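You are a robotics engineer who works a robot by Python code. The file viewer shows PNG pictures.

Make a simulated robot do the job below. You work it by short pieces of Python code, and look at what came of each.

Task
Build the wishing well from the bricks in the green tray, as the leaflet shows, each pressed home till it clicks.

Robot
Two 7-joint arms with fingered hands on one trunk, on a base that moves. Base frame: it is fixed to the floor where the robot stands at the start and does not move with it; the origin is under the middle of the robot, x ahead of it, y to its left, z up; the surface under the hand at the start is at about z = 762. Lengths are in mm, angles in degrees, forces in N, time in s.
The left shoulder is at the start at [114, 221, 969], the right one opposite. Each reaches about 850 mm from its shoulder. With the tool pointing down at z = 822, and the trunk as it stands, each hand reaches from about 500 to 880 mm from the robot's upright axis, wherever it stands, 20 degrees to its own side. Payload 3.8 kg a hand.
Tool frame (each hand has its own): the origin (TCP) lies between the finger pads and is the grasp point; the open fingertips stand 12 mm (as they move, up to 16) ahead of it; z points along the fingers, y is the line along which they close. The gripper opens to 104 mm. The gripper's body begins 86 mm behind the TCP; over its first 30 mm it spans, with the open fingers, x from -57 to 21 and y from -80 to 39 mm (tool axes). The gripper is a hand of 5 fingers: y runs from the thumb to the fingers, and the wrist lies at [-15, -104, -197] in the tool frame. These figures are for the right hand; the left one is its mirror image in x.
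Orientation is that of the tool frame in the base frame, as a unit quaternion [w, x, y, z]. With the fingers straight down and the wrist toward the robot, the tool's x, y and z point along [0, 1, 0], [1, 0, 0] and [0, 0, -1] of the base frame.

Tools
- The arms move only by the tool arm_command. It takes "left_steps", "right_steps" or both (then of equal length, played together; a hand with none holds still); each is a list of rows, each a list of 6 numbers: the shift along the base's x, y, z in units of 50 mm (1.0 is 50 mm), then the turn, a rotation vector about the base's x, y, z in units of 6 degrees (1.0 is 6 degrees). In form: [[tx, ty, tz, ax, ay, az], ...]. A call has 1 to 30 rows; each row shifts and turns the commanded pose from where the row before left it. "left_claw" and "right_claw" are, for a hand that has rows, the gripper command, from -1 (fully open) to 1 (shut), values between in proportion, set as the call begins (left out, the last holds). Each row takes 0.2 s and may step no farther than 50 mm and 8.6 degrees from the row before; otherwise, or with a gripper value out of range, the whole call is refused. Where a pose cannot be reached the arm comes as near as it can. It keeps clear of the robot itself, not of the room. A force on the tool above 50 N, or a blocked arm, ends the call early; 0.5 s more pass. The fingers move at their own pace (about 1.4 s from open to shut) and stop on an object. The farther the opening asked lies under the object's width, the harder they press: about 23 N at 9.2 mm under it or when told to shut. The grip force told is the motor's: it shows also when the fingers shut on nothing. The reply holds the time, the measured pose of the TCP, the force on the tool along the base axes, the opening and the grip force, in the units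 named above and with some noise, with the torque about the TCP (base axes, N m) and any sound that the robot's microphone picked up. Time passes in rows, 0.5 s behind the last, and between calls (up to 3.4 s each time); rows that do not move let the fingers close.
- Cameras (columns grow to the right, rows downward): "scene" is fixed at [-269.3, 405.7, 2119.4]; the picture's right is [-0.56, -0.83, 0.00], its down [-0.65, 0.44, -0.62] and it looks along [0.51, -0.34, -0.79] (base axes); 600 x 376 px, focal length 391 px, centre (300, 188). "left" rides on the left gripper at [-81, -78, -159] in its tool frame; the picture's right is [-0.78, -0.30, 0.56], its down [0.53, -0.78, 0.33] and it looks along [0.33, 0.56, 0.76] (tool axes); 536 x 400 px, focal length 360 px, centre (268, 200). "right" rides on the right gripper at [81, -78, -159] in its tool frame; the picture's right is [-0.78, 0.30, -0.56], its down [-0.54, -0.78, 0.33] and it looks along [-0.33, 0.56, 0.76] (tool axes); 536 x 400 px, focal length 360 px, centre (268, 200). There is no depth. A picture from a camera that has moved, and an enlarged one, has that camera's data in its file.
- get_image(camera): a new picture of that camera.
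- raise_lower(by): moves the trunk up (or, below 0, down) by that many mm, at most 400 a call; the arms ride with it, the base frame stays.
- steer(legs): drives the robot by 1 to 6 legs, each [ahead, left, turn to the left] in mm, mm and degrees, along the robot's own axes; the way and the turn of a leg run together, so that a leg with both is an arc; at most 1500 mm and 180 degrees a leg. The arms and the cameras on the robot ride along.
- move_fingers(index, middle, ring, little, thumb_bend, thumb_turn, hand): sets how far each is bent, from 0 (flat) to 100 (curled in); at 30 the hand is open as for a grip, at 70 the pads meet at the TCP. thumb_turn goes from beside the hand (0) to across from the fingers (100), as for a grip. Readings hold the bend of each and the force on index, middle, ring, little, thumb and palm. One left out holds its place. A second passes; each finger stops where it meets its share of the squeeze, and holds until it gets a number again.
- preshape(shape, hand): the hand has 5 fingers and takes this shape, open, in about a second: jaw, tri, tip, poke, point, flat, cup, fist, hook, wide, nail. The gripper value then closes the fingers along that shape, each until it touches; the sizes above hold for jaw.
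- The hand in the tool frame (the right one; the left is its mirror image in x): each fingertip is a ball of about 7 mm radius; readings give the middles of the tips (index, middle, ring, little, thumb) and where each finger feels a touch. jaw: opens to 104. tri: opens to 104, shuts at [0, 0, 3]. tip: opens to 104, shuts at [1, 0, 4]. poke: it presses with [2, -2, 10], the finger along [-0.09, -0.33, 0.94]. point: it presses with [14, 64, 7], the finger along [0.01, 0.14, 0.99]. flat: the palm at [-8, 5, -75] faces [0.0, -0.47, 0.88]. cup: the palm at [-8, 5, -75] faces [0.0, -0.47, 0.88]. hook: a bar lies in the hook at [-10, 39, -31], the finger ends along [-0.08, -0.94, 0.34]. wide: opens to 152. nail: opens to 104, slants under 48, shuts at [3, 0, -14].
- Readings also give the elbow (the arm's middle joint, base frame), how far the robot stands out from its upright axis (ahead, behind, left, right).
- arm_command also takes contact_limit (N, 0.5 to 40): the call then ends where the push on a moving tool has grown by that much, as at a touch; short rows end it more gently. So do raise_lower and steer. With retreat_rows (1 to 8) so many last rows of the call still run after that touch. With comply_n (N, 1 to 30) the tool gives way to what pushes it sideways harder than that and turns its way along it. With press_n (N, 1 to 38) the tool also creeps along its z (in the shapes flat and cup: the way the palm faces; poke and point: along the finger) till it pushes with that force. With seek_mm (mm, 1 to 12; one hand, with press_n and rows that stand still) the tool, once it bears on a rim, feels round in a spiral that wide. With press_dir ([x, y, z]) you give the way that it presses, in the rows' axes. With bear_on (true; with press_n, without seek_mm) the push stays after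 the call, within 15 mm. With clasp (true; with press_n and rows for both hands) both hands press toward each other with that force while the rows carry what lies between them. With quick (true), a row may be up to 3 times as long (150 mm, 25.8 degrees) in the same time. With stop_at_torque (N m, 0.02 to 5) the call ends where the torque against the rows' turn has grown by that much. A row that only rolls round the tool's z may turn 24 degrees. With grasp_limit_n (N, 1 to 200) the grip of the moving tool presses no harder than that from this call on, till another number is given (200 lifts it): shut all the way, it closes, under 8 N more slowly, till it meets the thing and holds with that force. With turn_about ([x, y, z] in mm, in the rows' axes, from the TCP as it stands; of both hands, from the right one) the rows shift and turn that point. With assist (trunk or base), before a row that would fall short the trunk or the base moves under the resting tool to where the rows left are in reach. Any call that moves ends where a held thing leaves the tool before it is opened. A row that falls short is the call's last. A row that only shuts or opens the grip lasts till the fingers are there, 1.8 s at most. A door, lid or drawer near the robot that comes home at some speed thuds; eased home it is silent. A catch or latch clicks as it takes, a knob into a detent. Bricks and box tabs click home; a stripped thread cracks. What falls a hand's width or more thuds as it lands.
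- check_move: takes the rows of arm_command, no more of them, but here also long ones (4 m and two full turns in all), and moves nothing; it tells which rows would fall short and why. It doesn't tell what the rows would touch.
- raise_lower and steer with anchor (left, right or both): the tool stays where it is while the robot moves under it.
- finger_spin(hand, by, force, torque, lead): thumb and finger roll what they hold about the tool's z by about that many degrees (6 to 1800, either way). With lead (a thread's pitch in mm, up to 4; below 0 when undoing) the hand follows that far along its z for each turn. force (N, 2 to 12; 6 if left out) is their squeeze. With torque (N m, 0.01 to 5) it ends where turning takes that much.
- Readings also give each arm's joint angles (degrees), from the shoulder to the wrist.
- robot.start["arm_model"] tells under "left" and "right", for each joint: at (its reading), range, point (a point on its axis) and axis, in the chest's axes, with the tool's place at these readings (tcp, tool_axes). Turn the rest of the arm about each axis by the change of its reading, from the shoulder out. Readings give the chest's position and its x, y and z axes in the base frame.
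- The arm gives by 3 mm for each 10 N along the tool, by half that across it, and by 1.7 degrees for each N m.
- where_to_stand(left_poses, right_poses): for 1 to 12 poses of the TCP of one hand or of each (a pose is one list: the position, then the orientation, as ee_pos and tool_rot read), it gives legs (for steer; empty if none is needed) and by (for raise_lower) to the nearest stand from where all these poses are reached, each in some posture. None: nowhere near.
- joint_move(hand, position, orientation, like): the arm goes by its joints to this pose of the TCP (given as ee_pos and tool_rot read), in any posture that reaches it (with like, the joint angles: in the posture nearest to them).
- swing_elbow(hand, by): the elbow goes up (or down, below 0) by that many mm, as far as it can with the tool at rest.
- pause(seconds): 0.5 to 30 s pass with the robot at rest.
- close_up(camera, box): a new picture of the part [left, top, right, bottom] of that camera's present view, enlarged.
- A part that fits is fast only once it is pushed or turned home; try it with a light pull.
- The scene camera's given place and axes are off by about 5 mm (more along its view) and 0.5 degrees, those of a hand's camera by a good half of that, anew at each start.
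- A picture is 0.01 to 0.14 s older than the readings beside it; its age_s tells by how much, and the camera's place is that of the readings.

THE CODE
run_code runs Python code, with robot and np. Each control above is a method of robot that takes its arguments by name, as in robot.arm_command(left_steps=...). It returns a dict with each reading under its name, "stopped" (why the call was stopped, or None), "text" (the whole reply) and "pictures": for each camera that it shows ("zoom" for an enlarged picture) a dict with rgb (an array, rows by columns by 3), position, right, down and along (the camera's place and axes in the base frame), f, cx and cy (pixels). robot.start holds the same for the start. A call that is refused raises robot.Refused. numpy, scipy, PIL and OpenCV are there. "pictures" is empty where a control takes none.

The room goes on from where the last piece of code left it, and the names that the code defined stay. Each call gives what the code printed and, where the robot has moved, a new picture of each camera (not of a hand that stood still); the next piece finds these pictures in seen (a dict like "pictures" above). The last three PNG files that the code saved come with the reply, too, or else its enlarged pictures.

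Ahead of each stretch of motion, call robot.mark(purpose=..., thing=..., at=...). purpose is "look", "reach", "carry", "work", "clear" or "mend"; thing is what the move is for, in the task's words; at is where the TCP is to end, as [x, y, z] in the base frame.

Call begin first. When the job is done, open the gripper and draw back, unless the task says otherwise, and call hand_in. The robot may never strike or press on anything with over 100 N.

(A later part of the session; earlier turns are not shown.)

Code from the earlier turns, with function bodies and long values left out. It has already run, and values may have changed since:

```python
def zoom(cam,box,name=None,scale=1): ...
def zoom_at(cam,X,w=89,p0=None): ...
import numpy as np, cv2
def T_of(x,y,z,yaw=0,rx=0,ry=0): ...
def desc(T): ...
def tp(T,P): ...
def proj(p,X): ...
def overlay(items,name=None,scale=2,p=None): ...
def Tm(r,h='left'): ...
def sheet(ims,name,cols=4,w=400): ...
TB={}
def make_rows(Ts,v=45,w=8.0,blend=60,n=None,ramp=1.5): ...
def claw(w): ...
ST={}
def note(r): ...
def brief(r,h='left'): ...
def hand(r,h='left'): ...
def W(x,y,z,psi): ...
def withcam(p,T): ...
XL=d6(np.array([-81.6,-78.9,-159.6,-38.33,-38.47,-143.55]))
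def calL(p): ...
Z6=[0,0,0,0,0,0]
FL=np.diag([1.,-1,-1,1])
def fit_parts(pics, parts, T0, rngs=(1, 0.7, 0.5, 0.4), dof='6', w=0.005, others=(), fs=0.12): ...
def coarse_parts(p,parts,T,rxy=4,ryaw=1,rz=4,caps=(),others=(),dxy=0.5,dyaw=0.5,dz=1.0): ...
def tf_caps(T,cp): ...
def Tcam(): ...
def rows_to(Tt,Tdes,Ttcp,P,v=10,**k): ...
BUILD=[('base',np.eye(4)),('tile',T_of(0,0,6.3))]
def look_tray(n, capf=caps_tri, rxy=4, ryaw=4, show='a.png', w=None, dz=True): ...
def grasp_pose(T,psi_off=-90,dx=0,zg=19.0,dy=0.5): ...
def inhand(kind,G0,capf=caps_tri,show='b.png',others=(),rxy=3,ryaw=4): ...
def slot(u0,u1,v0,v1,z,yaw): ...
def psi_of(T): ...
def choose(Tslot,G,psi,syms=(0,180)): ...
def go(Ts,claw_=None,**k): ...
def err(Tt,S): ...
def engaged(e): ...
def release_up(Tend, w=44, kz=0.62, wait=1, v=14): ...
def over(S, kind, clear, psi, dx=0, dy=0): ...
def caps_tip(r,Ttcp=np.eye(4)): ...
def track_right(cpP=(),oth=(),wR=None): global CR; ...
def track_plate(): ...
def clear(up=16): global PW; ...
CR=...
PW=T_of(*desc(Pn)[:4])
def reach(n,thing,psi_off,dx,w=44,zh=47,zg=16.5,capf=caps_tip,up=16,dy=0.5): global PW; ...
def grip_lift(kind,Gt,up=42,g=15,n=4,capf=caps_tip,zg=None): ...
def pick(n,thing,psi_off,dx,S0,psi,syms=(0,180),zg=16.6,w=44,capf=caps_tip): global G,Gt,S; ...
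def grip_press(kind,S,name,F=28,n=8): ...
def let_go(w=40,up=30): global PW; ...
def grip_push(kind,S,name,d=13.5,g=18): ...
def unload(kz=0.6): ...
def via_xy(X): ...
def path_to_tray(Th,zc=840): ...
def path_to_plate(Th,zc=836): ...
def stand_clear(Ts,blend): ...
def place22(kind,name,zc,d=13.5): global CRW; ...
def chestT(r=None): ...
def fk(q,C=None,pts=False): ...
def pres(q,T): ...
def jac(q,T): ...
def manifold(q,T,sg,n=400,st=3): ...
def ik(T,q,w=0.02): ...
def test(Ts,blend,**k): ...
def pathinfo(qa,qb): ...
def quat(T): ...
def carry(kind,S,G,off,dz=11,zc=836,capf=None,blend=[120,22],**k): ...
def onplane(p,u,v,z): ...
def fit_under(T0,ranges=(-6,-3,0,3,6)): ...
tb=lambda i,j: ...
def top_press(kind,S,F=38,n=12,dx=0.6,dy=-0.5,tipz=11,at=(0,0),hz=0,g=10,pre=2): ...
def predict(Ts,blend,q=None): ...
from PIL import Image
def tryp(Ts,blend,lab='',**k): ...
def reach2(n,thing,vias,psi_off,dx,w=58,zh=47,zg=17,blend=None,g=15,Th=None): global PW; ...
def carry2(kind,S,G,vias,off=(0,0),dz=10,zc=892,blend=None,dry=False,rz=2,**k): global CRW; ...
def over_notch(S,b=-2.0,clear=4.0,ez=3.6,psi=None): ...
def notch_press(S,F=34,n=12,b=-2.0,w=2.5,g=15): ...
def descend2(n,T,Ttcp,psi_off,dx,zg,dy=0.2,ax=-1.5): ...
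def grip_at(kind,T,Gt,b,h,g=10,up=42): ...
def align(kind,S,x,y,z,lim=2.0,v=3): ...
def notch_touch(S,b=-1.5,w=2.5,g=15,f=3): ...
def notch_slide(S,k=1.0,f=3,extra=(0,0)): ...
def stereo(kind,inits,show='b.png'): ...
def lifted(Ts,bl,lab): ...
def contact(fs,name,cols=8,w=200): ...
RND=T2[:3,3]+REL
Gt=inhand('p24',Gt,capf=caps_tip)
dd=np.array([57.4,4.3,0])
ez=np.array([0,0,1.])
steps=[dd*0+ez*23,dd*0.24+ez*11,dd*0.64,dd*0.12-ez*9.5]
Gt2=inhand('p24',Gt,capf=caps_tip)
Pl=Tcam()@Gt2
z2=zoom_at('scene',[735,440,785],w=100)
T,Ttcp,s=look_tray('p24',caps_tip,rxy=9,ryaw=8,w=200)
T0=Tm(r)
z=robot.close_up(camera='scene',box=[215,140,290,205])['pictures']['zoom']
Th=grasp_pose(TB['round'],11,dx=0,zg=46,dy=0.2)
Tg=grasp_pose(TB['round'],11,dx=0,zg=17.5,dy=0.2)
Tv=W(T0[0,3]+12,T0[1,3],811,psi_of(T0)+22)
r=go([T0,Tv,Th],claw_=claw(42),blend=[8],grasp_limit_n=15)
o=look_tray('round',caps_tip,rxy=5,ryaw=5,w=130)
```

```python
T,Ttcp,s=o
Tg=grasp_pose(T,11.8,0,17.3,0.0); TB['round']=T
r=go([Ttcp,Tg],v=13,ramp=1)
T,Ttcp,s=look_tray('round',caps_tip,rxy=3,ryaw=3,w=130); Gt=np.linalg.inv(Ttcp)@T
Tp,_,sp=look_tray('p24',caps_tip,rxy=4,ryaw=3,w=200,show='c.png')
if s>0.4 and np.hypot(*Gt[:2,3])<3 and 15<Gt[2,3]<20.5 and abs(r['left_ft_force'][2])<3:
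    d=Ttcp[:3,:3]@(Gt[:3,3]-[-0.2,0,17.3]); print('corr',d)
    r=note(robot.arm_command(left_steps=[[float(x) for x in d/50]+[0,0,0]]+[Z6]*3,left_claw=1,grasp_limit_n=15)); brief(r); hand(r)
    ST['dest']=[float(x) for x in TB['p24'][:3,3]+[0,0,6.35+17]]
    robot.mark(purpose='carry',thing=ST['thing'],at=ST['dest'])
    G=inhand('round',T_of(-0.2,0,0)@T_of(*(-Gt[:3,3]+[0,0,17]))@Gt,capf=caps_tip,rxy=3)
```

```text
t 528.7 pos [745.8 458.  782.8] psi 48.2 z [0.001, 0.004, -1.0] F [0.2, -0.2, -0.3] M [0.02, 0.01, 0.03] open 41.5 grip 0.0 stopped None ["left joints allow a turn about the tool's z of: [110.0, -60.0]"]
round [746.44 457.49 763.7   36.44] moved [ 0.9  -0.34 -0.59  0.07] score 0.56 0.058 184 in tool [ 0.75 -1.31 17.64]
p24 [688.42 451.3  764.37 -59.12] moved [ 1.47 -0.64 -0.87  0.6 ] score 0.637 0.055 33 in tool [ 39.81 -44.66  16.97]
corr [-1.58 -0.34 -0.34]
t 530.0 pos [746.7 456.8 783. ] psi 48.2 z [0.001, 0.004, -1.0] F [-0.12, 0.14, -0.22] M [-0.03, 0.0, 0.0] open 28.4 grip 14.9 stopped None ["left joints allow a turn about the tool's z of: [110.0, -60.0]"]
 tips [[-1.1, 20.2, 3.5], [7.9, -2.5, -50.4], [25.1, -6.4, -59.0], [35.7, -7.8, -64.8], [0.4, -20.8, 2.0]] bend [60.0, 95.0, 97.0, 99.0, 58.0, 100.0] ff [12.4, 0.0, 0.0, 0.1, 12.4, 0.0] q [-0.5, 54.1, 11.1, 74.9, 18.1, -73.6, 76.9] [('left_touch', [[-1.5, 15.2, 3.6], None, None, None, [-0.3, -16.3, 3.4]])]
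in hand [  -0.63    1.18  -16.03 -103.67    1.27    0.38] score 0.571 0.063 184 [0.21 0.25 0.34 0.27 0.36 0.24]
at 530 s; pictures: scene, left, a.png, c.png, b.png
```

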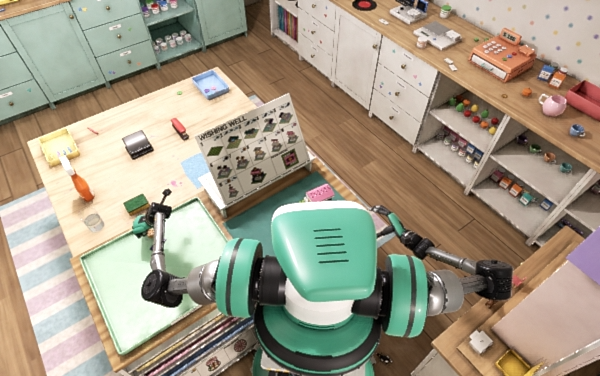

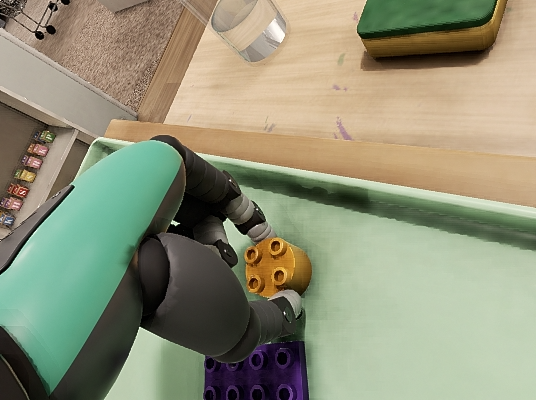

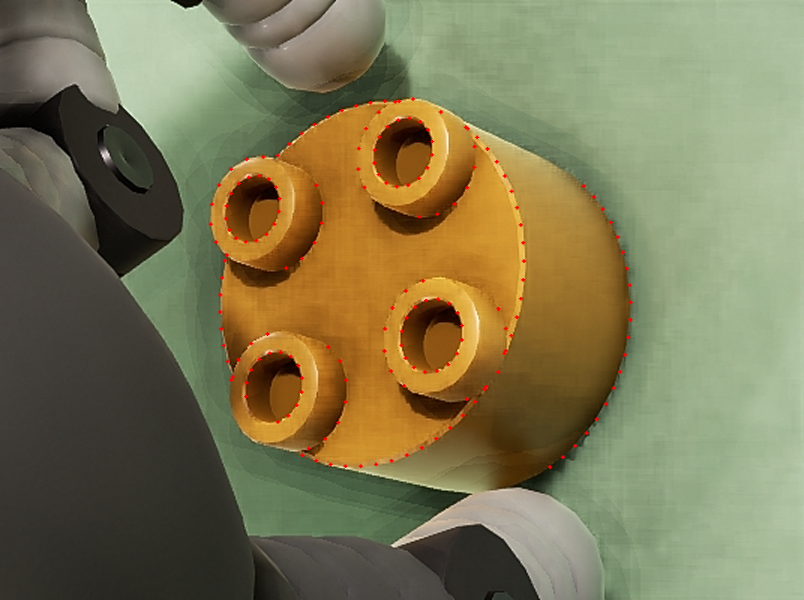

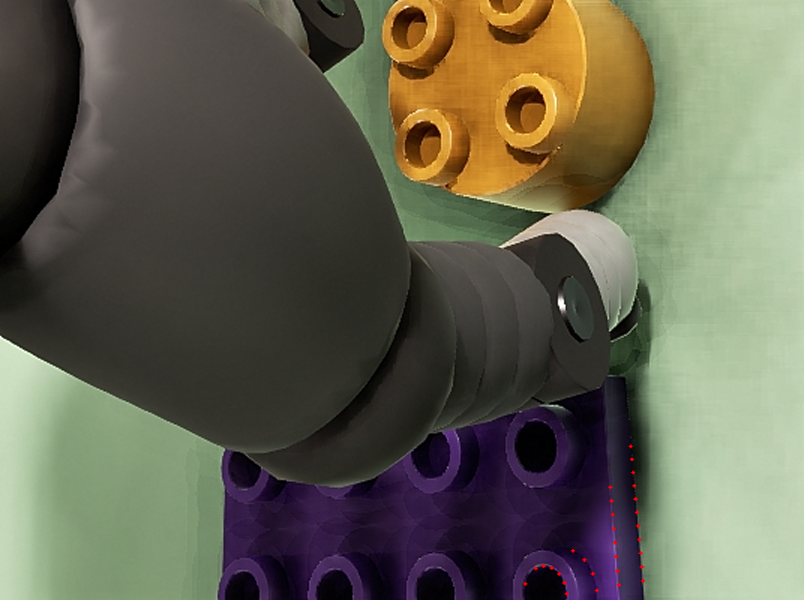

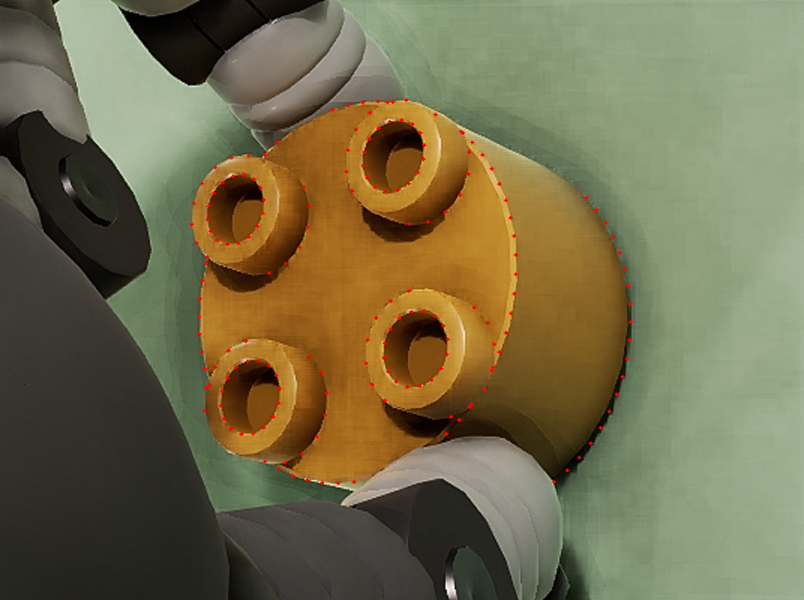

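```python
src='''
def measure2(G0,rxy=3,rz=2,show='a.png'):
    r=ST['r']; cp=caps_tip(r); Ttcp=Tcam(); pL=withcam(robot.get_image(camera='left')['pictures']['left'],XL)
    P0=np.linalg.inv(Ttcp)@TB['p24']
    z1=withcam(zoom_at('left',tp(G0,[0,0,10]),w=110,p0=pL),XL); z2=withcam(zoom_at('left',tp(P0,[0,0,8]),w=170,p0=pL),XL)
    me=[('round',np.eye(4))]; T0,s1=coarse_parts(z1,me,G0,1.5,3,1,cp,(),dyaw=1); G,i1=fit_parts([(z1,cp)],me,T0,rngs=(1,.7,.5,.4))
    pl=[('p24',np.eye(4))]; oth=[('round',G)]
    P1,s2=coarse_parts(z2,pl,P0,rxy,2,rz,cp,oth,dyaw=1); P,i2=fit_parts([(z2,cp)],pl,P1,dof='4',others=oth,rngs=(1,.7,.5,.4))
    Tt=np.linalg.inv(P)@G; Pw=Ttcp@P
    print('in hand',desc(FL@G),s1,i1['rms'],i1['n'],'| plate',desc(Pw)[:4],s2,i2['rms'],i2['n'],i2['sd'])
    ST.update(Tt=Tt,P=P,Ttcp=Ttcp,ok=s1>0.35 and s2>0.3,view=np.linalg.inv(P)[:3,:3]@((P[:3,3]-XL[:3,3])/np.linalg.norm(P[:3,3]-XL[:3,3])))
    if ST['ok']: TB['p24']=T_of(*desc(Pw)[:4])
    if show: sheet([overlay(i1['items'],scale=1.5),overlay(i2['items'],scale=1.5)],show,2,700)
    return G,Tt
'''
open('l14.py','w').write(src); exec(compile(src,'l14.py','exec'))
TB['p24']=T_of(687.5,451.6,765,-59.6)
SR=T_of(0,0,6.35,90)
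Th=TB['p24']@T_of(0,0,10)@SR@np.linalg.inv(G); T0=Tm(ST['r']); Tu=T0.copy(); Tu[2,3]=Th[2,3]+6; Tc=Th.copy(); Tc[2,3]+=6
print(Th[:3,3],psi_of(Th))
r=go([T0,Tu,Tc,Th],blend=[10,10],v=25,ramp=1.5); hand(r)
G,Tt=measure2(G,rxy=4,rz=3); e=err(Tt,SR); print('err',e,ST['ok'],ST['view'])
```

```text
[687.73 452.55 797.41] 44.06850413714018
t 531.5 pos [684.8 453.5 796.2] psi 43.8 z [0.006, 0.019, -1.0] F [0.1, 0.2, -0.4] M [-0.02, 0.0, -0.01] open 27.3 grip 15.0 stopped None ["left joints allow a turn about the tool's z of: [150.0, -110.0]"]
 tips [[-1.1, 20.2, 3.5], [8.0, -2.3, -59.0], [25.0, -4.0, -66.5], [37.0, -6.4, -70.3], [-0.3, -20.9, 3.9]] bend [60.0, 100.0, 100.0, 100.0, 59.0, 100.0] ff [13.3, 0.0, 0.1, 0.1, 13.3, 0.0] q [-21.4, 51.8, 24.5, 94.8, 18.3, -77.2, 79.0] [('left_touch', [[-1.2, 15.7, 4.7], None, None, None, [0.3, -15.9, 2.7]])]
in hand [  -0.48    0.29  -17.21 -103.74    0.72    0.39] 0.502 0.057 182 | plate [688.15 452.1  765.3  -59.76] 0.609 0.06 208 [0.12 0.11 0.3  0.13]
err [-1.93 -1.38  7.9   0.02  0.11  0.28] True [-0.44  0.27 -0.85]
at 531 s; pictures: scene, left, a.png
```

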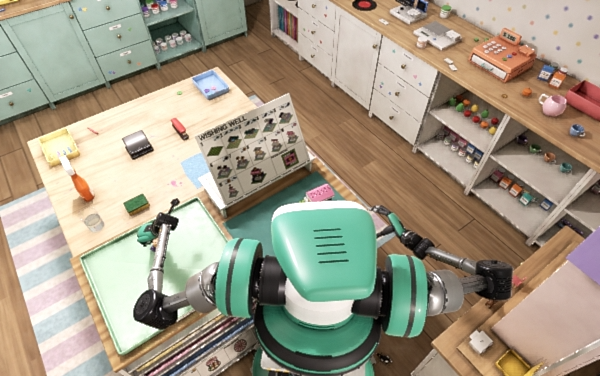

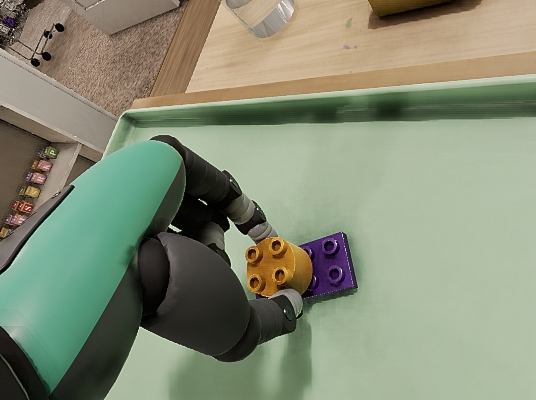

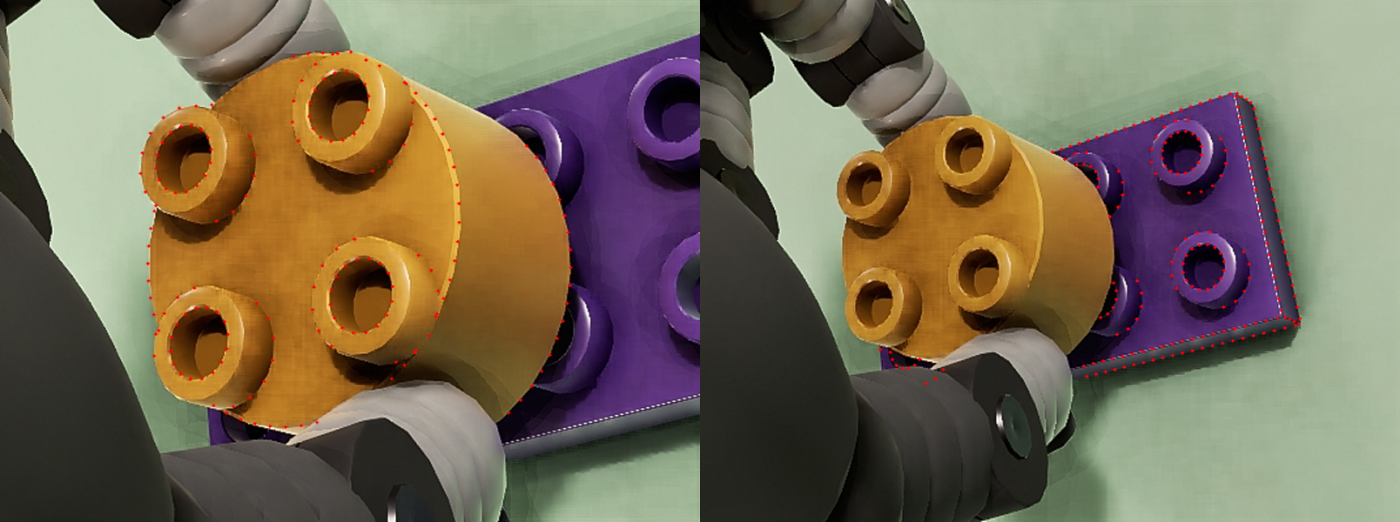

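```python
Tt,P,Ttcp=ST['Tt'],ST['P'],ST['Ttcp']
f=lambda x,y,z: rows_to(Tt,T_of(x,y,z)@SR,Ttcp,P)[1]
Ta,Tb=f(0,0,6.3),f(0,0,1.8)
rows=make_rows([Ttcp,Ta],v=3,w=2,ramp=1)+make_rows([Ta,Tb],v=2.5,w=2,ramp=1)
r=note(robot.arm_command(left_steps=rows,contact_limit=3)); brief(r); hand(r)
G,Tt=measure2(G); e=err(Tt,SR); print('err',e,ST['ok'])
v=ST['view']
for h in(4.05,3.4): print('if height',h,'->',e[:3]+v*(h-e[2])/v[2])
```

```text
t 532.4 pos [687.5 452.  792.3] psi 43.9 z [0.014, 0.013, -1.0] F [-1.1, 0.5, 0.9] M [0.0, 0.02, 0.02] open 27.3 grip 15.1 stopped None ["left joints allow a turn about the tool's z of: [140.0, -100.0]"]
 tips [[-1.1, 20.2, 3.5], [8.0, -2.3, -59.0], [25.0, -4.0, -66.5], [37.0, -6.4, -70.3], [-0.3, -20.9, 3.9]] bend [60.0, 100.0, 100.0, 100.0, 59.0, 100.0] ff [13.4, 0.0, 0.1, 0.0, 13.5, 0.0] q [-20.5, 51.6, 23.6, 93.7, 17.9, -76.1, 79.2] [('left_touch', [[-1.1, 16.3, 4.1], None, None, None, [0.5, -17.1, 3.4]])]
in hand [  -0.34    0.29  -17.05 -103.77    0.69   -0.03] 0.53 0.06 181 | plate [688.96 452.84 764.96 -59.79] 0.629 0.054 181 [0.13 0.12 0.31 0.14]
err [-0.07  0.05  3.45 -0.03  0.34  0.32] True
if height 4.05 -> [ 0.26 -0.15  4.05]
if height 3.4 -> [-0.09  0.06  3.4 ]
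at 532 s; pictures: scene, left, a.png
```

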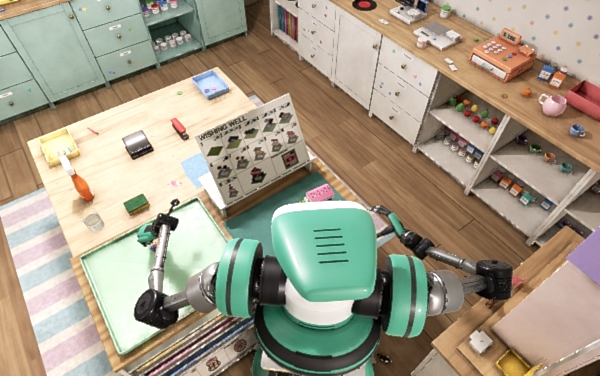

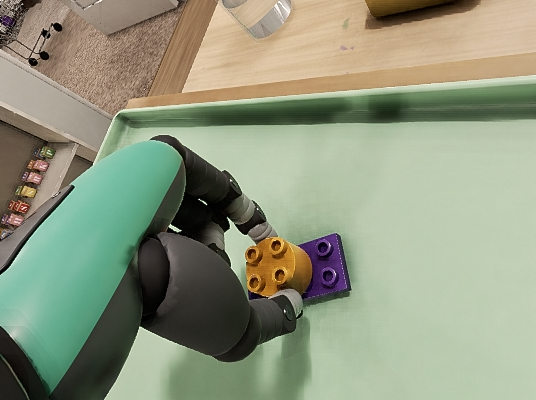

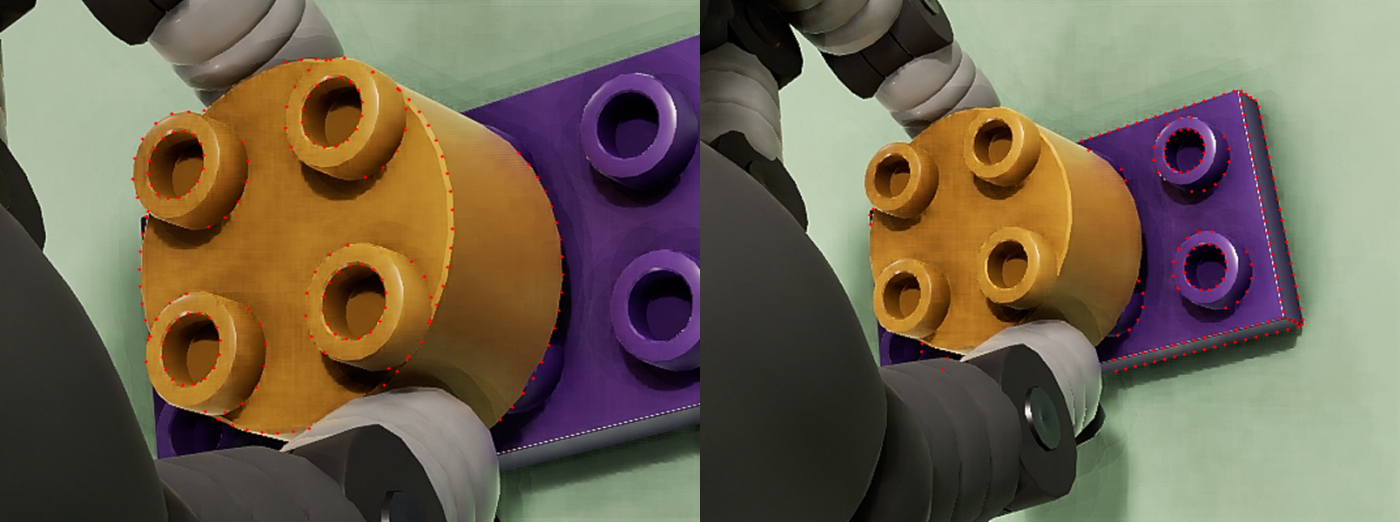

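```python
robot.mark(purpose='work',thing=ST['thing'],at=ST['dest'])
r=note(robot.arm_command(left_steps=[[0,0,-13.5/4/50,0,0,0]]*4+[Z6],grasp_limit_n=18,left_claw=1)); brief(r); hand(r)
G,Tt=measure2(G); e=err(Tt,SR); print('err',e,ST['ok'])
```

```text
t 533.5 pos [688.4 452.6 787.5] psi 44.0 z [0.02, 0.017, -1.0] F [-2.3, 1.7, 14.6] M [-0.02, 0.09, 0.0] open 27.5 grip 18.6 stopped None ["left joints allow a turn about the tool's z of: [60.0, -100.0]", 'heard: click']
 tips [[-0.4, 19.1, 3.0], [8.0, -2.3, -59.0], [25.0, -4.0, -66.5], [37.0, -6.4, -70.3], [0.0, -20.2, 2.1]] bend [60.0, 100.0, 100.0, 100.0, 58.0, 100.0] ff [18.8, 0.0, 0.0, 0.0, 18.8, 0.0] q [-19.6, 51.2, 22.5, 92.5, 17.1, -75.0, 79.5] [('left_touch', [[0.3, 15.8, 3.0], None, None, None, [0.0, -15.9, 2.2]])]
in hand [   0.44    0.49  -15.2  -103.31    1.35   -0.44] 0.531 0.062 178 | plate [687.97 451.5  765.32 -59.65] 0.602 0.05 183 [0.11 0.1  0.24 0.13]
err [ 0.13 -0.15  0.29  0.29  0.04  0.26] True
at 534 s; pictures: scene, left, a.png
```

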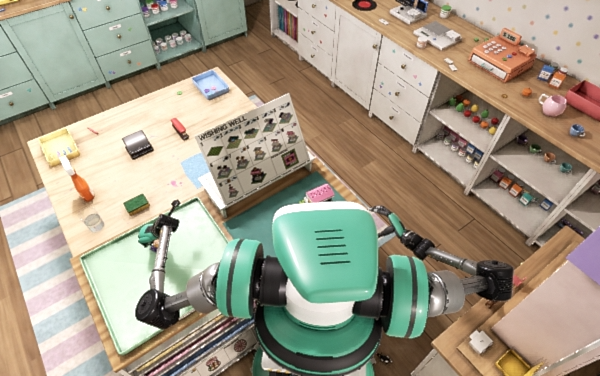

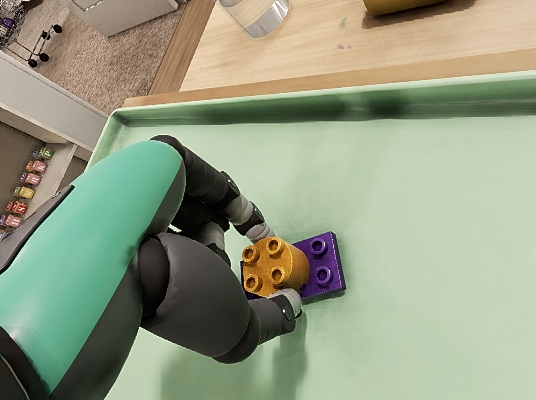

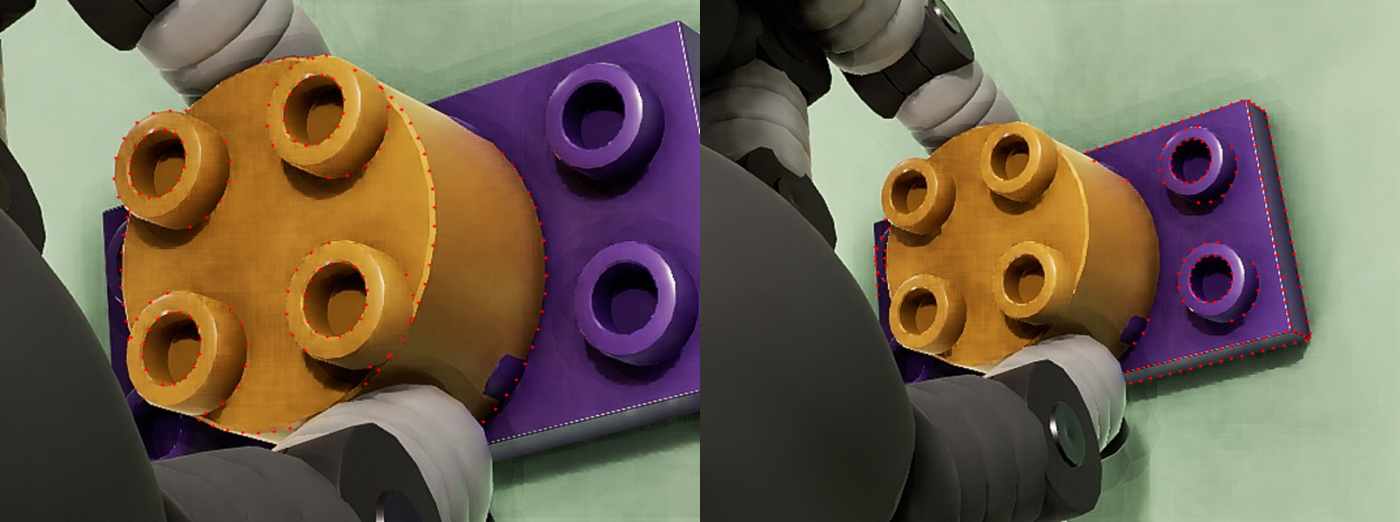

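```python
src='''
PAIR=[('p24',np.eye(4)),('round',T_of(0,0,6.35,90))]
def occ(T): return [(k,T@A) for k,A in PAIR]
def inhand3(G0,show='b.png'):
    r=ST['r']; cp=caps_tip(r); pL=withcam(robot.get_image(camera='left')['pictures']['left'],XL)
    z=withcam(zoom_at('left',tp(G0,[0,0,12]),w=180,p0=pL),XL)
    T0,s=coarse_parts(z,PAIR,G0,2.5,3,2,cp,(),dyaw=1); G,inf=fit_parts([(z,cp)],PAIR,T0,rngs=(1.2,1,.7,.5,.4))
    overlay(inf['items'],show,1.5); print('in hand',desc(FL@G),s,inf['rms'],inf['n'],inf['sd']); return G,s
def measure3(Tt0,show='a.png',search=2.5,rz=2,ryaw=3):
    global CR,PW
    r=ST['r']; cp=caps_tip(r); Ttcp=Tcam(); pL=withcam(robot.get_image(camera='left')['pictures']['left'],XL)
    hmax=max(A[2,3] for k,A in BUILD); cpP=tf_caps(np.linalg.inv(PW)@Ttcp,cp)
    E,s,inf,pR=track_right(cpP,occ(Tt0),None); imR=overlay(inf['items'],scale=1.5); msg='right change %s %.2f %.3f'%(desc(E)[:4],s,inf['rms'])
    if np.hypot(*E[:2,3])>3.5: PW=T_of(*desc(PW@T_of(E[0,3],E[1,3],0,desc(E)[3]))[:4])
    P0=np.linalg.inv(Ttcp)@PW; oth=occ(P0@Tt0)
    c=np.array([[a,b,0] for a in(-66,66) for b in(-66,66)]+[[a,b,hmax+24] for a in(-48,48) for b in(-48,48)])
    uv=proj(pL,tp(P0,c)); l,t=np.clip(uv.min(0),[150,0],[536,400]); rr,bb=np.clip(uv.max(0),0,[536,400])
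    zb=withcam(zoom('left',[l,t,rr,bb]),XL)
    P1,s=coarse_parts(zb,BUILD,P0,4.2,0.5,4.5,cp,oth,dxy=0.7,dz=1.5)
    if s<0.3: P1,s=coarse_parts(zb,BUILD,P0,7,1.5,4.5,cp,oth,dxy=0.7,dz=1.5)
    P,inf=fit_parts([(zb,cp)],BUILD,P1,others=oth); ims=[overlay(inf['items'],scale=1.5),imR]
    Pi=np.linalg.inv(P); cpP=tf_caps(Pi,cp); PWn=Ttcp@P
    print('plate',desc(PWn),'%.2f %.3f'%(s,inf['rms']),inf['n'],'|',msg); ST['ok']=s>0.3
    if s>0.3: PW=T_of(*desc(PWn)[:4])
    ctr=tp(Tt0,[0,0,12]); pLp=withcam(pL,Pi@XL)
    zl=withcam(zoom_at('left',ctr,w=180,p0=pLp),Pi@XL); zr2=withcam(zoom_at('right',ctr,w=105,p0=pR),CR)
    T0,s=coarse_parts(zl,PAIR,Tt0,search,ryaw,rz,cpP,BUILD,dyaw=1)
    TL_,i1=fit_parts([(zl,cpP)],PAIR,T0,others=BUILD,rngs=(1.2,1,.7,.5,.4))
    Tt,inf=fit_parts([(zl,cpP),(zr2,cpP)],PAIR,TL_,others=BUILD,rngs=(1.5,1,.7,.5,.4))
    print('piece left',desc(TL_),'%.2f %.3f'%(s,i1['rms']),'| stereo',desc(Tt),inf['rms'])
    ST['ok']=ST['ok'] and inf['rms']<0.105 and np.linalg.norm(TL_[:3,3]-Tt[:3,3])<1.5
    ims+=[overlay(inf['items'],p=zl,scale=1.5),overlay(inf['items'],p=zr2,scale=1.5)]
    if show: sheet(ims,show,2,700)
    ST.update(Tt=Tt,P=P,Ttcp=Ttcp); return Tt,P,Ttcp
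'''
open('l15.py','w').write(src); exec(compile(src,'l15.py','exec'))
ST['thing']='purple plate with the orange round brick'
S0=slot(2,5,3,4,2*6.35+5*19.1,90); ST['dest']=[float(x) for x in tp(PW@S0,[0,0,6.35+15.5+3.5])]
robot.mark(purpose='carry',thing=ST['thing'],at=ST['dest'])
F=np.array(ST['r']['left_ft_force'])
r=note(robot.arm_command(left_steps=[[F[0]*0.3/50,F[1]*0.3/50,9/50,0,0,0],[0,0,12/50,0,0,0],[0,0,14/50,0,0,0]],grasp_limit_n=15,left_claw=1)); brief(r); hand(r)
G,s=inhand3(G@np.linalg.inv(SR))
S=choose(S0,G,8); Tp=PW@S@np.linalg.inv(G); print('place at',Tp[:3,3],psi_of(Tp),Tp[:3,2])
Th=PW@T_of(0,0,10)@S@np.linalg.inv(G); Tc=Th.copy(); Tc[2,3]+=14
Ts=[Tm(r),W(522,195,900,22),Tc,Th]; tryp(Ts,[120,16],ramp=2); print(predict(Ts,[120,16]))
```

```text
t 534.5 pos [686.3 452.3 813.1] psi 44.0 z [0.014, 0.013, -1.0] F [0.4, 0.5, 0.0] M [-0.01, -0.03, -0.01] open 25.5 grip 15.3 stopped None ["left joints allow a turn about the tool's z of: [150.0, -110.0]"]
 tips [[-0.4, 20.2, 3.4], [8.0, -2.3, -59.0], [25.0, -4.0, -66.5], [37.0, -6.4, -70.3], [-0.7, -21.1, 2.5]] bend [60.0, 100.0, 100.0, 100.0, 59.0, 100.0] ff [13.6, 0.0, 0.1, 0.1, 13.7, 0.1] q [-21.6, 51.7, 26.8, 96.3, 18.9, -78.8, 77.6] [('left_touch', [[-0.5, 15.8, 3.8], None, None, None, [-1.2, -16.1, 3.5]])]
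in hand [ -0.12   0.53 -23.51 168.73   1.11  -0.07] 0.581 0.062 367 [0.08 0.09 0.15 0.14 0.12 0.11]
place at [ 483.04 -183.74  893.31] 6.8054785303168375 [ 0.02  0.   -1.  ]
 18 stand 58 every row is in reach
(array([  69.28,    7.63,  -70.06,   72.19,   22.64, -104.44,   98.67]), np.float64(0.02897383322159596), np.float64(53.00942063673912))
at 534 s; pictures: scene, left, b.png
```

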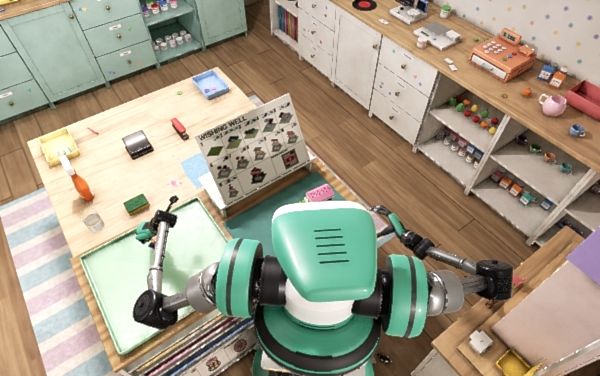

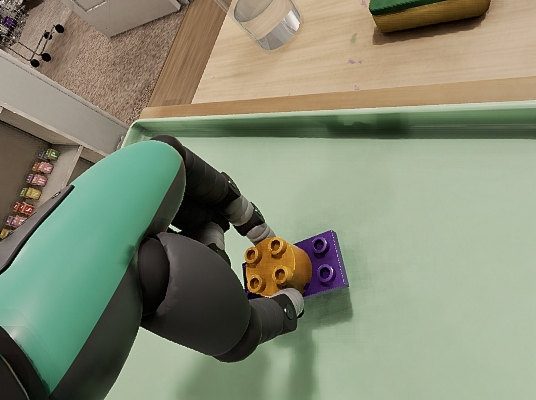

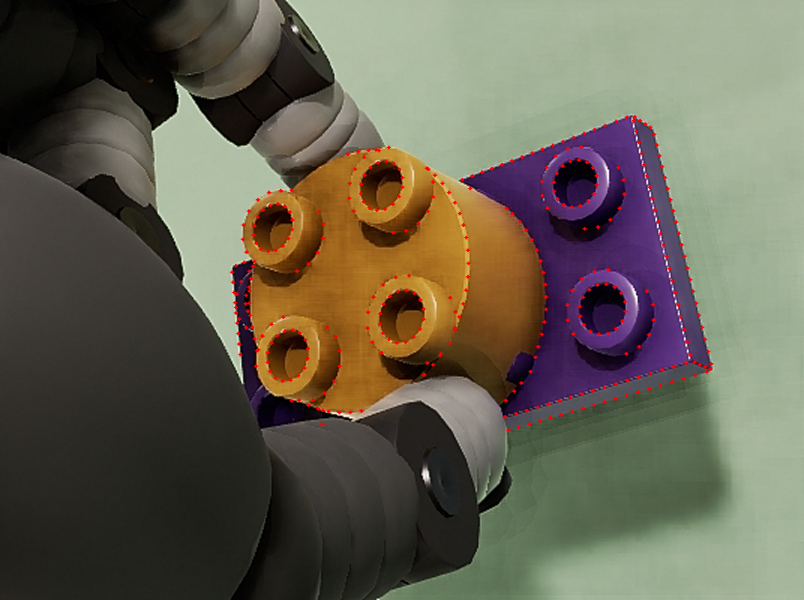

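```python
r=go(Ts,blend=[120,16],ramp=2); hand(r); print('elbow',r['left_elbow'])
Tt,P,Ttcp=measure3(np.linalg.inv(PW)@Tcam()@G,search=5,ryaw=4); e=err(Tt,S); print('err',e,ST['ok'],'in hand',desc(FL@P@Tt))
if ST['ok']: CRW=PW@CR
```

```text
t 538.5 pos [ 483.4 -183.3  902.1] psi 7.1 z [0.015, 0.005, -1.0] F [-0.3, 0.7, -0.3] M [0.01, 0.02, -0.02] open 27.1 grip 15.0 stopped None ["left joints allow a turn about the tool's z of: [160.0, -40.0]"]
 tips [[-0.4, 18.9, 3.9], [8.0, -2.3, -59.0], [25.0, -4.0, -66.5], [37.0, -6.4, -70.3], [-0.7, -21.1, 2.5]] bend [60.0, 100.0, 100.0, 100.0, 59.0, 100.0] ff [13.8, 0.0, 0.0, 0.0, 13.9, 0.0] q [68.9, 7.2, -69.6, 71.7, 22.0, -104.6, 98.4] [('left_touch', [[-1.7, 15.1, 3.7], None, None, None, [-0.7, -16.1, 2.9]])]
elbow [399.2, 147.7, 1077.8]
plate [ 483.47 -183.57  761.55   -4.61    0.03    0.1 ] 0.50 0.098 1767 | right change [-0.09 -0.23  0.27  0.  ] 0.46 0.131
piece left [  0.21  -1.29 115.9  -92.78  -0.76  -0.07] 0.52 0.077 | stereo [  0.08  -1.53 116.31 -92.75  -0.81  -0.14] 0.087
err [ 0.08 -1.53  8.11 -2.75 -0.81 -0.14] True in hand [ -1.85   0.89 -23.22 165.74   0.96   0.93]
at 538 s; pictures: scene, left, a.png
```

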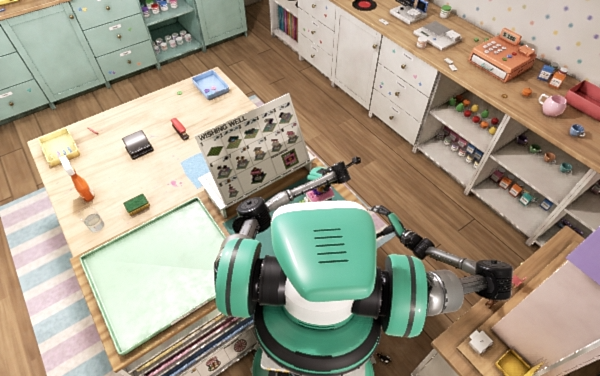

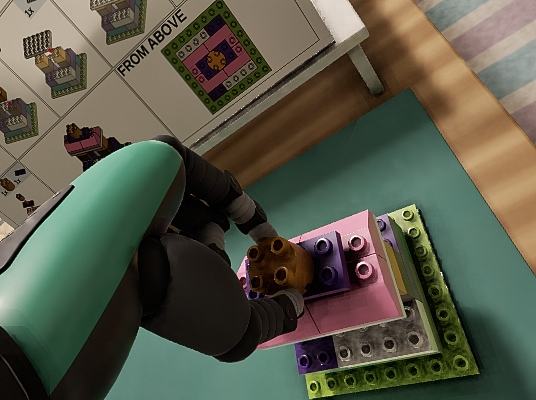

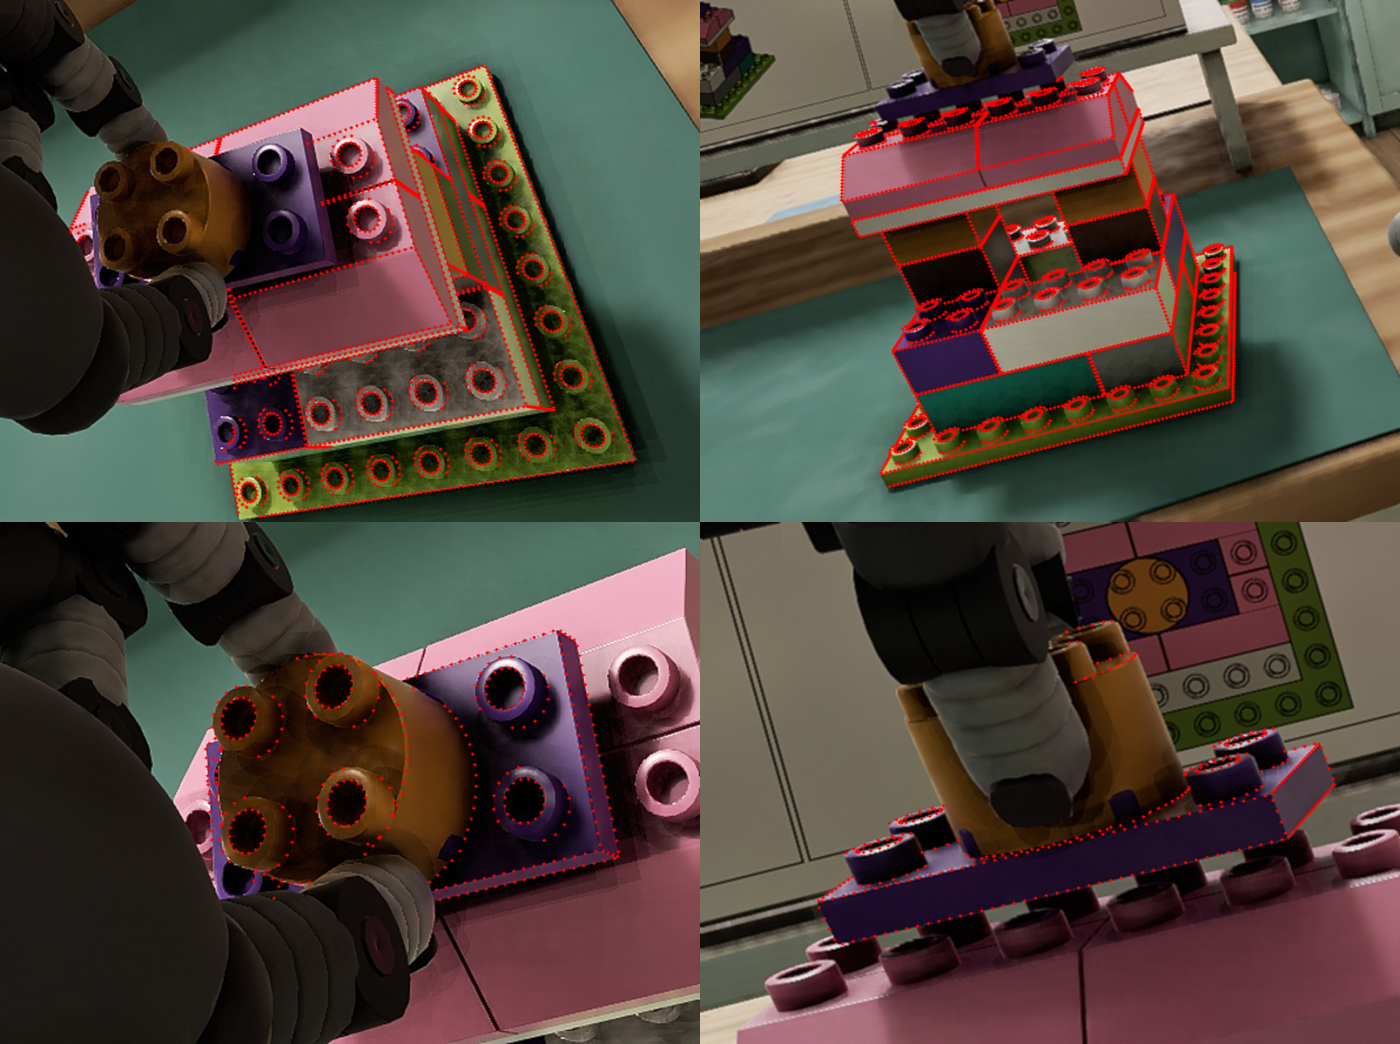

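```python
Tt,P,Ttcp=measure3(ST['Tt'],search=2,ryaw=3,rz=1); e=err(Tt,S); print('err',e,ST['ok'],'in hand',desc(FL@P@Tt))
if ST['ok'] and np.hypot(e[0],e[1])<4:
    f=lambda x,y,z: rows_to(Tt,T_of(x,y,z)@S,Ttcp,P)[1]
    Ta,Tb=f(0,0,6.3),f(0,0,2.0)
    rows=make_rows([Ttcp,Ta],v=3,w=1.6,ramp=1)+make_rows([Ta,Tb],v=2.5,w=2,ramp=1)
    r=note(robot.arm_command(left_steps=rows,contact_limit=3.5)); brief(r); hand(r)
    Tt,P,Ttcp=measure3(T_of(0,0,3.7)@S,rz=1); e=err(Tt,S); print('err',e,ST['ok'],engaged(e),'in hand',desc(FL@P@Tt))
```

```text
plate [ 483.49 -183.56  761.52   -4.61    0.03    0.1 ] 0.54 0.100 1770 | right change [-0.01 -0.01  0.01 -0.  ] 0.48 0.132
piece left [  0.16  -1.33 116.02 -92.73  -0.77  -0.1 ] 0.52 0.078 | stereo [  0.07  -1.5  116.3  -92.7   -0.81  -0.13] 0.089
err [ 0.07 -1.5   8.1  -2.7  -0.81 -0.13] True in hand [ -1.81   0.88 -23.26 165.79   0.96   0.93]
t 539.6 pos [ 484.2 -183.   896.1] psi 9.6 z [0.015, 0.018, -1.0] F [-1.4, 0.5, 2.5] M [-0.03, 0.02, 0.01] open 27.1 grip 15.1 stopped None ["left joints allow a turn about the tool's z of: [160.0, -40.0]"]
 tips [[-0.4, 18.9, 3.9], [8.0, -2.3, -59.0], [25.0, -4.0, -66.5], [37.0, -6.4, -70.3], [-0.7, -21.1, 2.5]] bend [60.0, 100.0, 100.0, 100.0, 59.0, 100.0] ff [13.6, 0.0, 0.1, 0.0, 14.7, 0.0] q [68.9, 5.6, -69.4, 68.9, 21.7, -105.6, 99.6] [('left_touch', [[-1.3, 14.5, 4.0], None, None, None, [-0.5, -15.8, 2.8]])]
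plate [ 483.08 -182.78  762.07   -4.48    0.09    0.03] 0.49 0.095 1782 | right change [ 0.31  0.12 -0.39  0.  ] 0.49 0.132
piece left [  0.09   0.08 111.68 -90.05   0.29   0.19] 0.52 0.078 | stereo [  0.01  -0.12 111.99 -90.05   0.25   0.1 ] 0.088
err [ 0.01 -0.12  3.79 -0.05  0.25  0.1 ] True False in hand [ -1.55   0.95 -23.08 165.83   1.03   0.61]
at 540 s; pictures: scene, left, a.png
```

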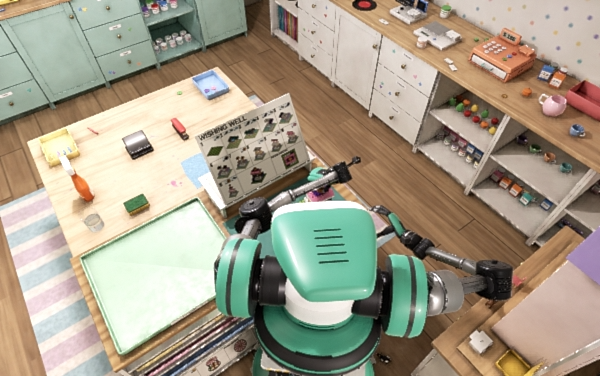

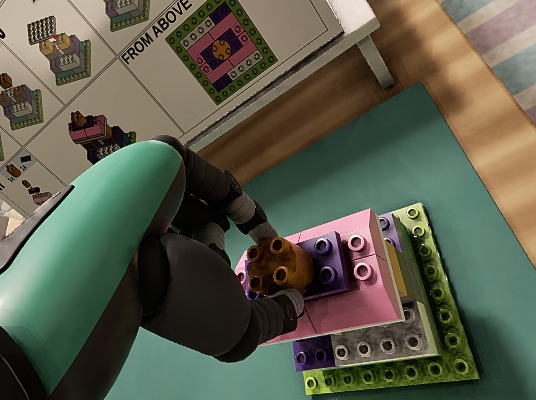

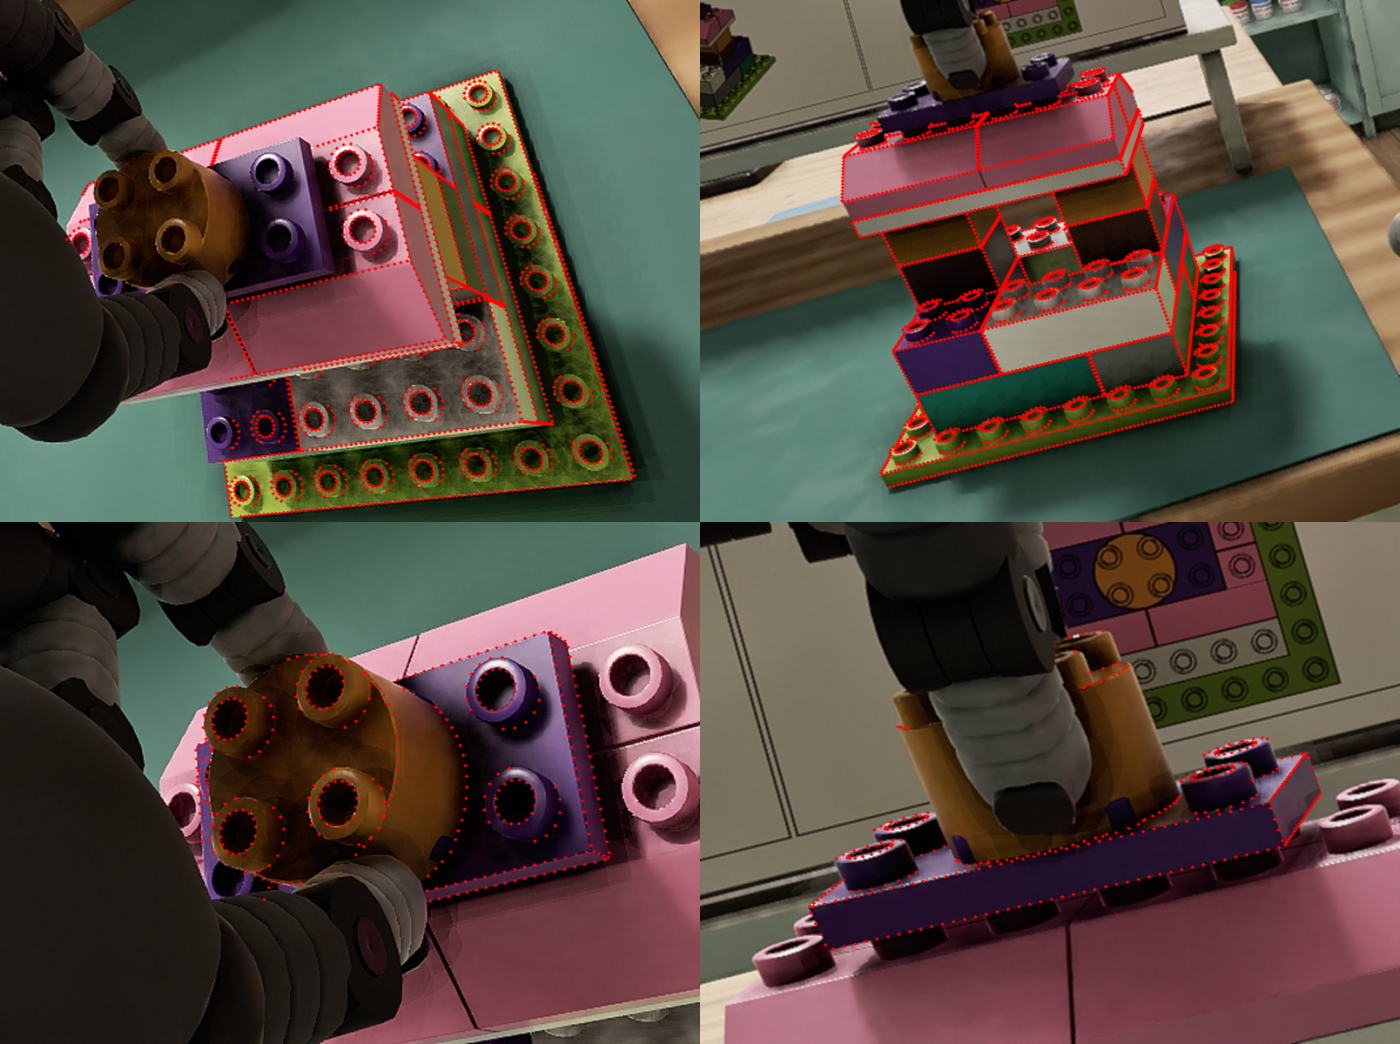

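```python
robot.mark(purpose='work',thing=ST['thing'],at=ST['dest'])
r=note(robot.arm_command(left_steps=[Z6]*3,press_n=6,press_dir=[0,0,-1])); brief(r)
Tt,P,Ttcp=measure3(T_of(0,0,3.5)@S,rz=1,search=1.2,show='b.png'); e=err(Tt,S); print('err',e,ST['ok'],engaged(e))
if ST['ok'] and np.hypot(e[0],e[1])<0.4 and e[2]<3.85:
    Te=over(T_of(0,0,3.5)@S@PAIR[1][1],'round',4,psi_of(Ttcp),dx=0.6,dy=-0.5)
    r=release_up(Te,w=42,wait=1); hand(r)
    Tt,P,Ttcp=measure3(T_of(0,0,3.5)@S,rz=1,search=1.2); e=err(Tt,S); print('err',e,ST['ok'],engaged(e))
```

```text
t 540.5 pos [ 482.8 -183.1  896.2] psi 9.6 z [0.017, 0.017, -1.0] F [-1.0, 1.32, 3.64] M [-0.03, -0.02, 0.0] open 27.5 grip 14.8 stopped None ["left joints allow a turn about the tool's z of: [160.0, -40.0]"]
plate [ 484.53 -182.97  760.77   -4.48    0.04   -0.01] 0.50 0.097 1769 | right change [ 0.2  -0.1  -0.08  0.01] 0.48 0.132
piece left [  0.1    0.08 111.45 -90.02   0.16   0.08] 0.52 0.076 | stereo [  0.02  -0.1  111.76 -90.01   0.14  -0.01] 0.087
err [ 0.02 -0.1   3.56 -0.01  0.14 -0.01] True True
t 541.7 pos [ 485.  -182.7  917.9] psi 9.6 z [0.006, 0.0, -1.0] F [0.7, 0.3, 0.0] M [-0.02, -0.01, 0.0] open 41.0 grip 0.0 stopped None ["left joints allow a turn about the tool's z of: [160.0, -40.0]"]
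 tips [[-0.7, 27.5, 5.2], [7.6, -3.8, -51.4], [25.4, -6.2, -60.6], [37.0, -6.8, -65.9], [-0.2, -29.3, 2.8]] bend [54.0, 96.0, 99.0, 100.0, 54.0, 100.0] ff [0.0, 0.0, 0.1, 0.0, 0.0, 0.1] q [69.8, 6.6, -67.4, 71.3, 22.5, -107.3, 98.6] []
plate [ 482.05 -183.45  762.61   -4.54    0.05    0.  ] 0.53 0.099 1717 | right change [-0.4   0.24  0.21 -0.02] 0.47 0.132
piece left [  0.03   0.11 111.38 -90.06   0.26   0.09] 0.52 0.077 | stereo [ -0.04  -0.11 111.74 -90.05   0.14   0.  ] 0.088
err [-0.04 -0.11  3.54 -0.05  0.14  0.  ] True True
at 542 s; pictures: scene, left, b.png, a.png
```

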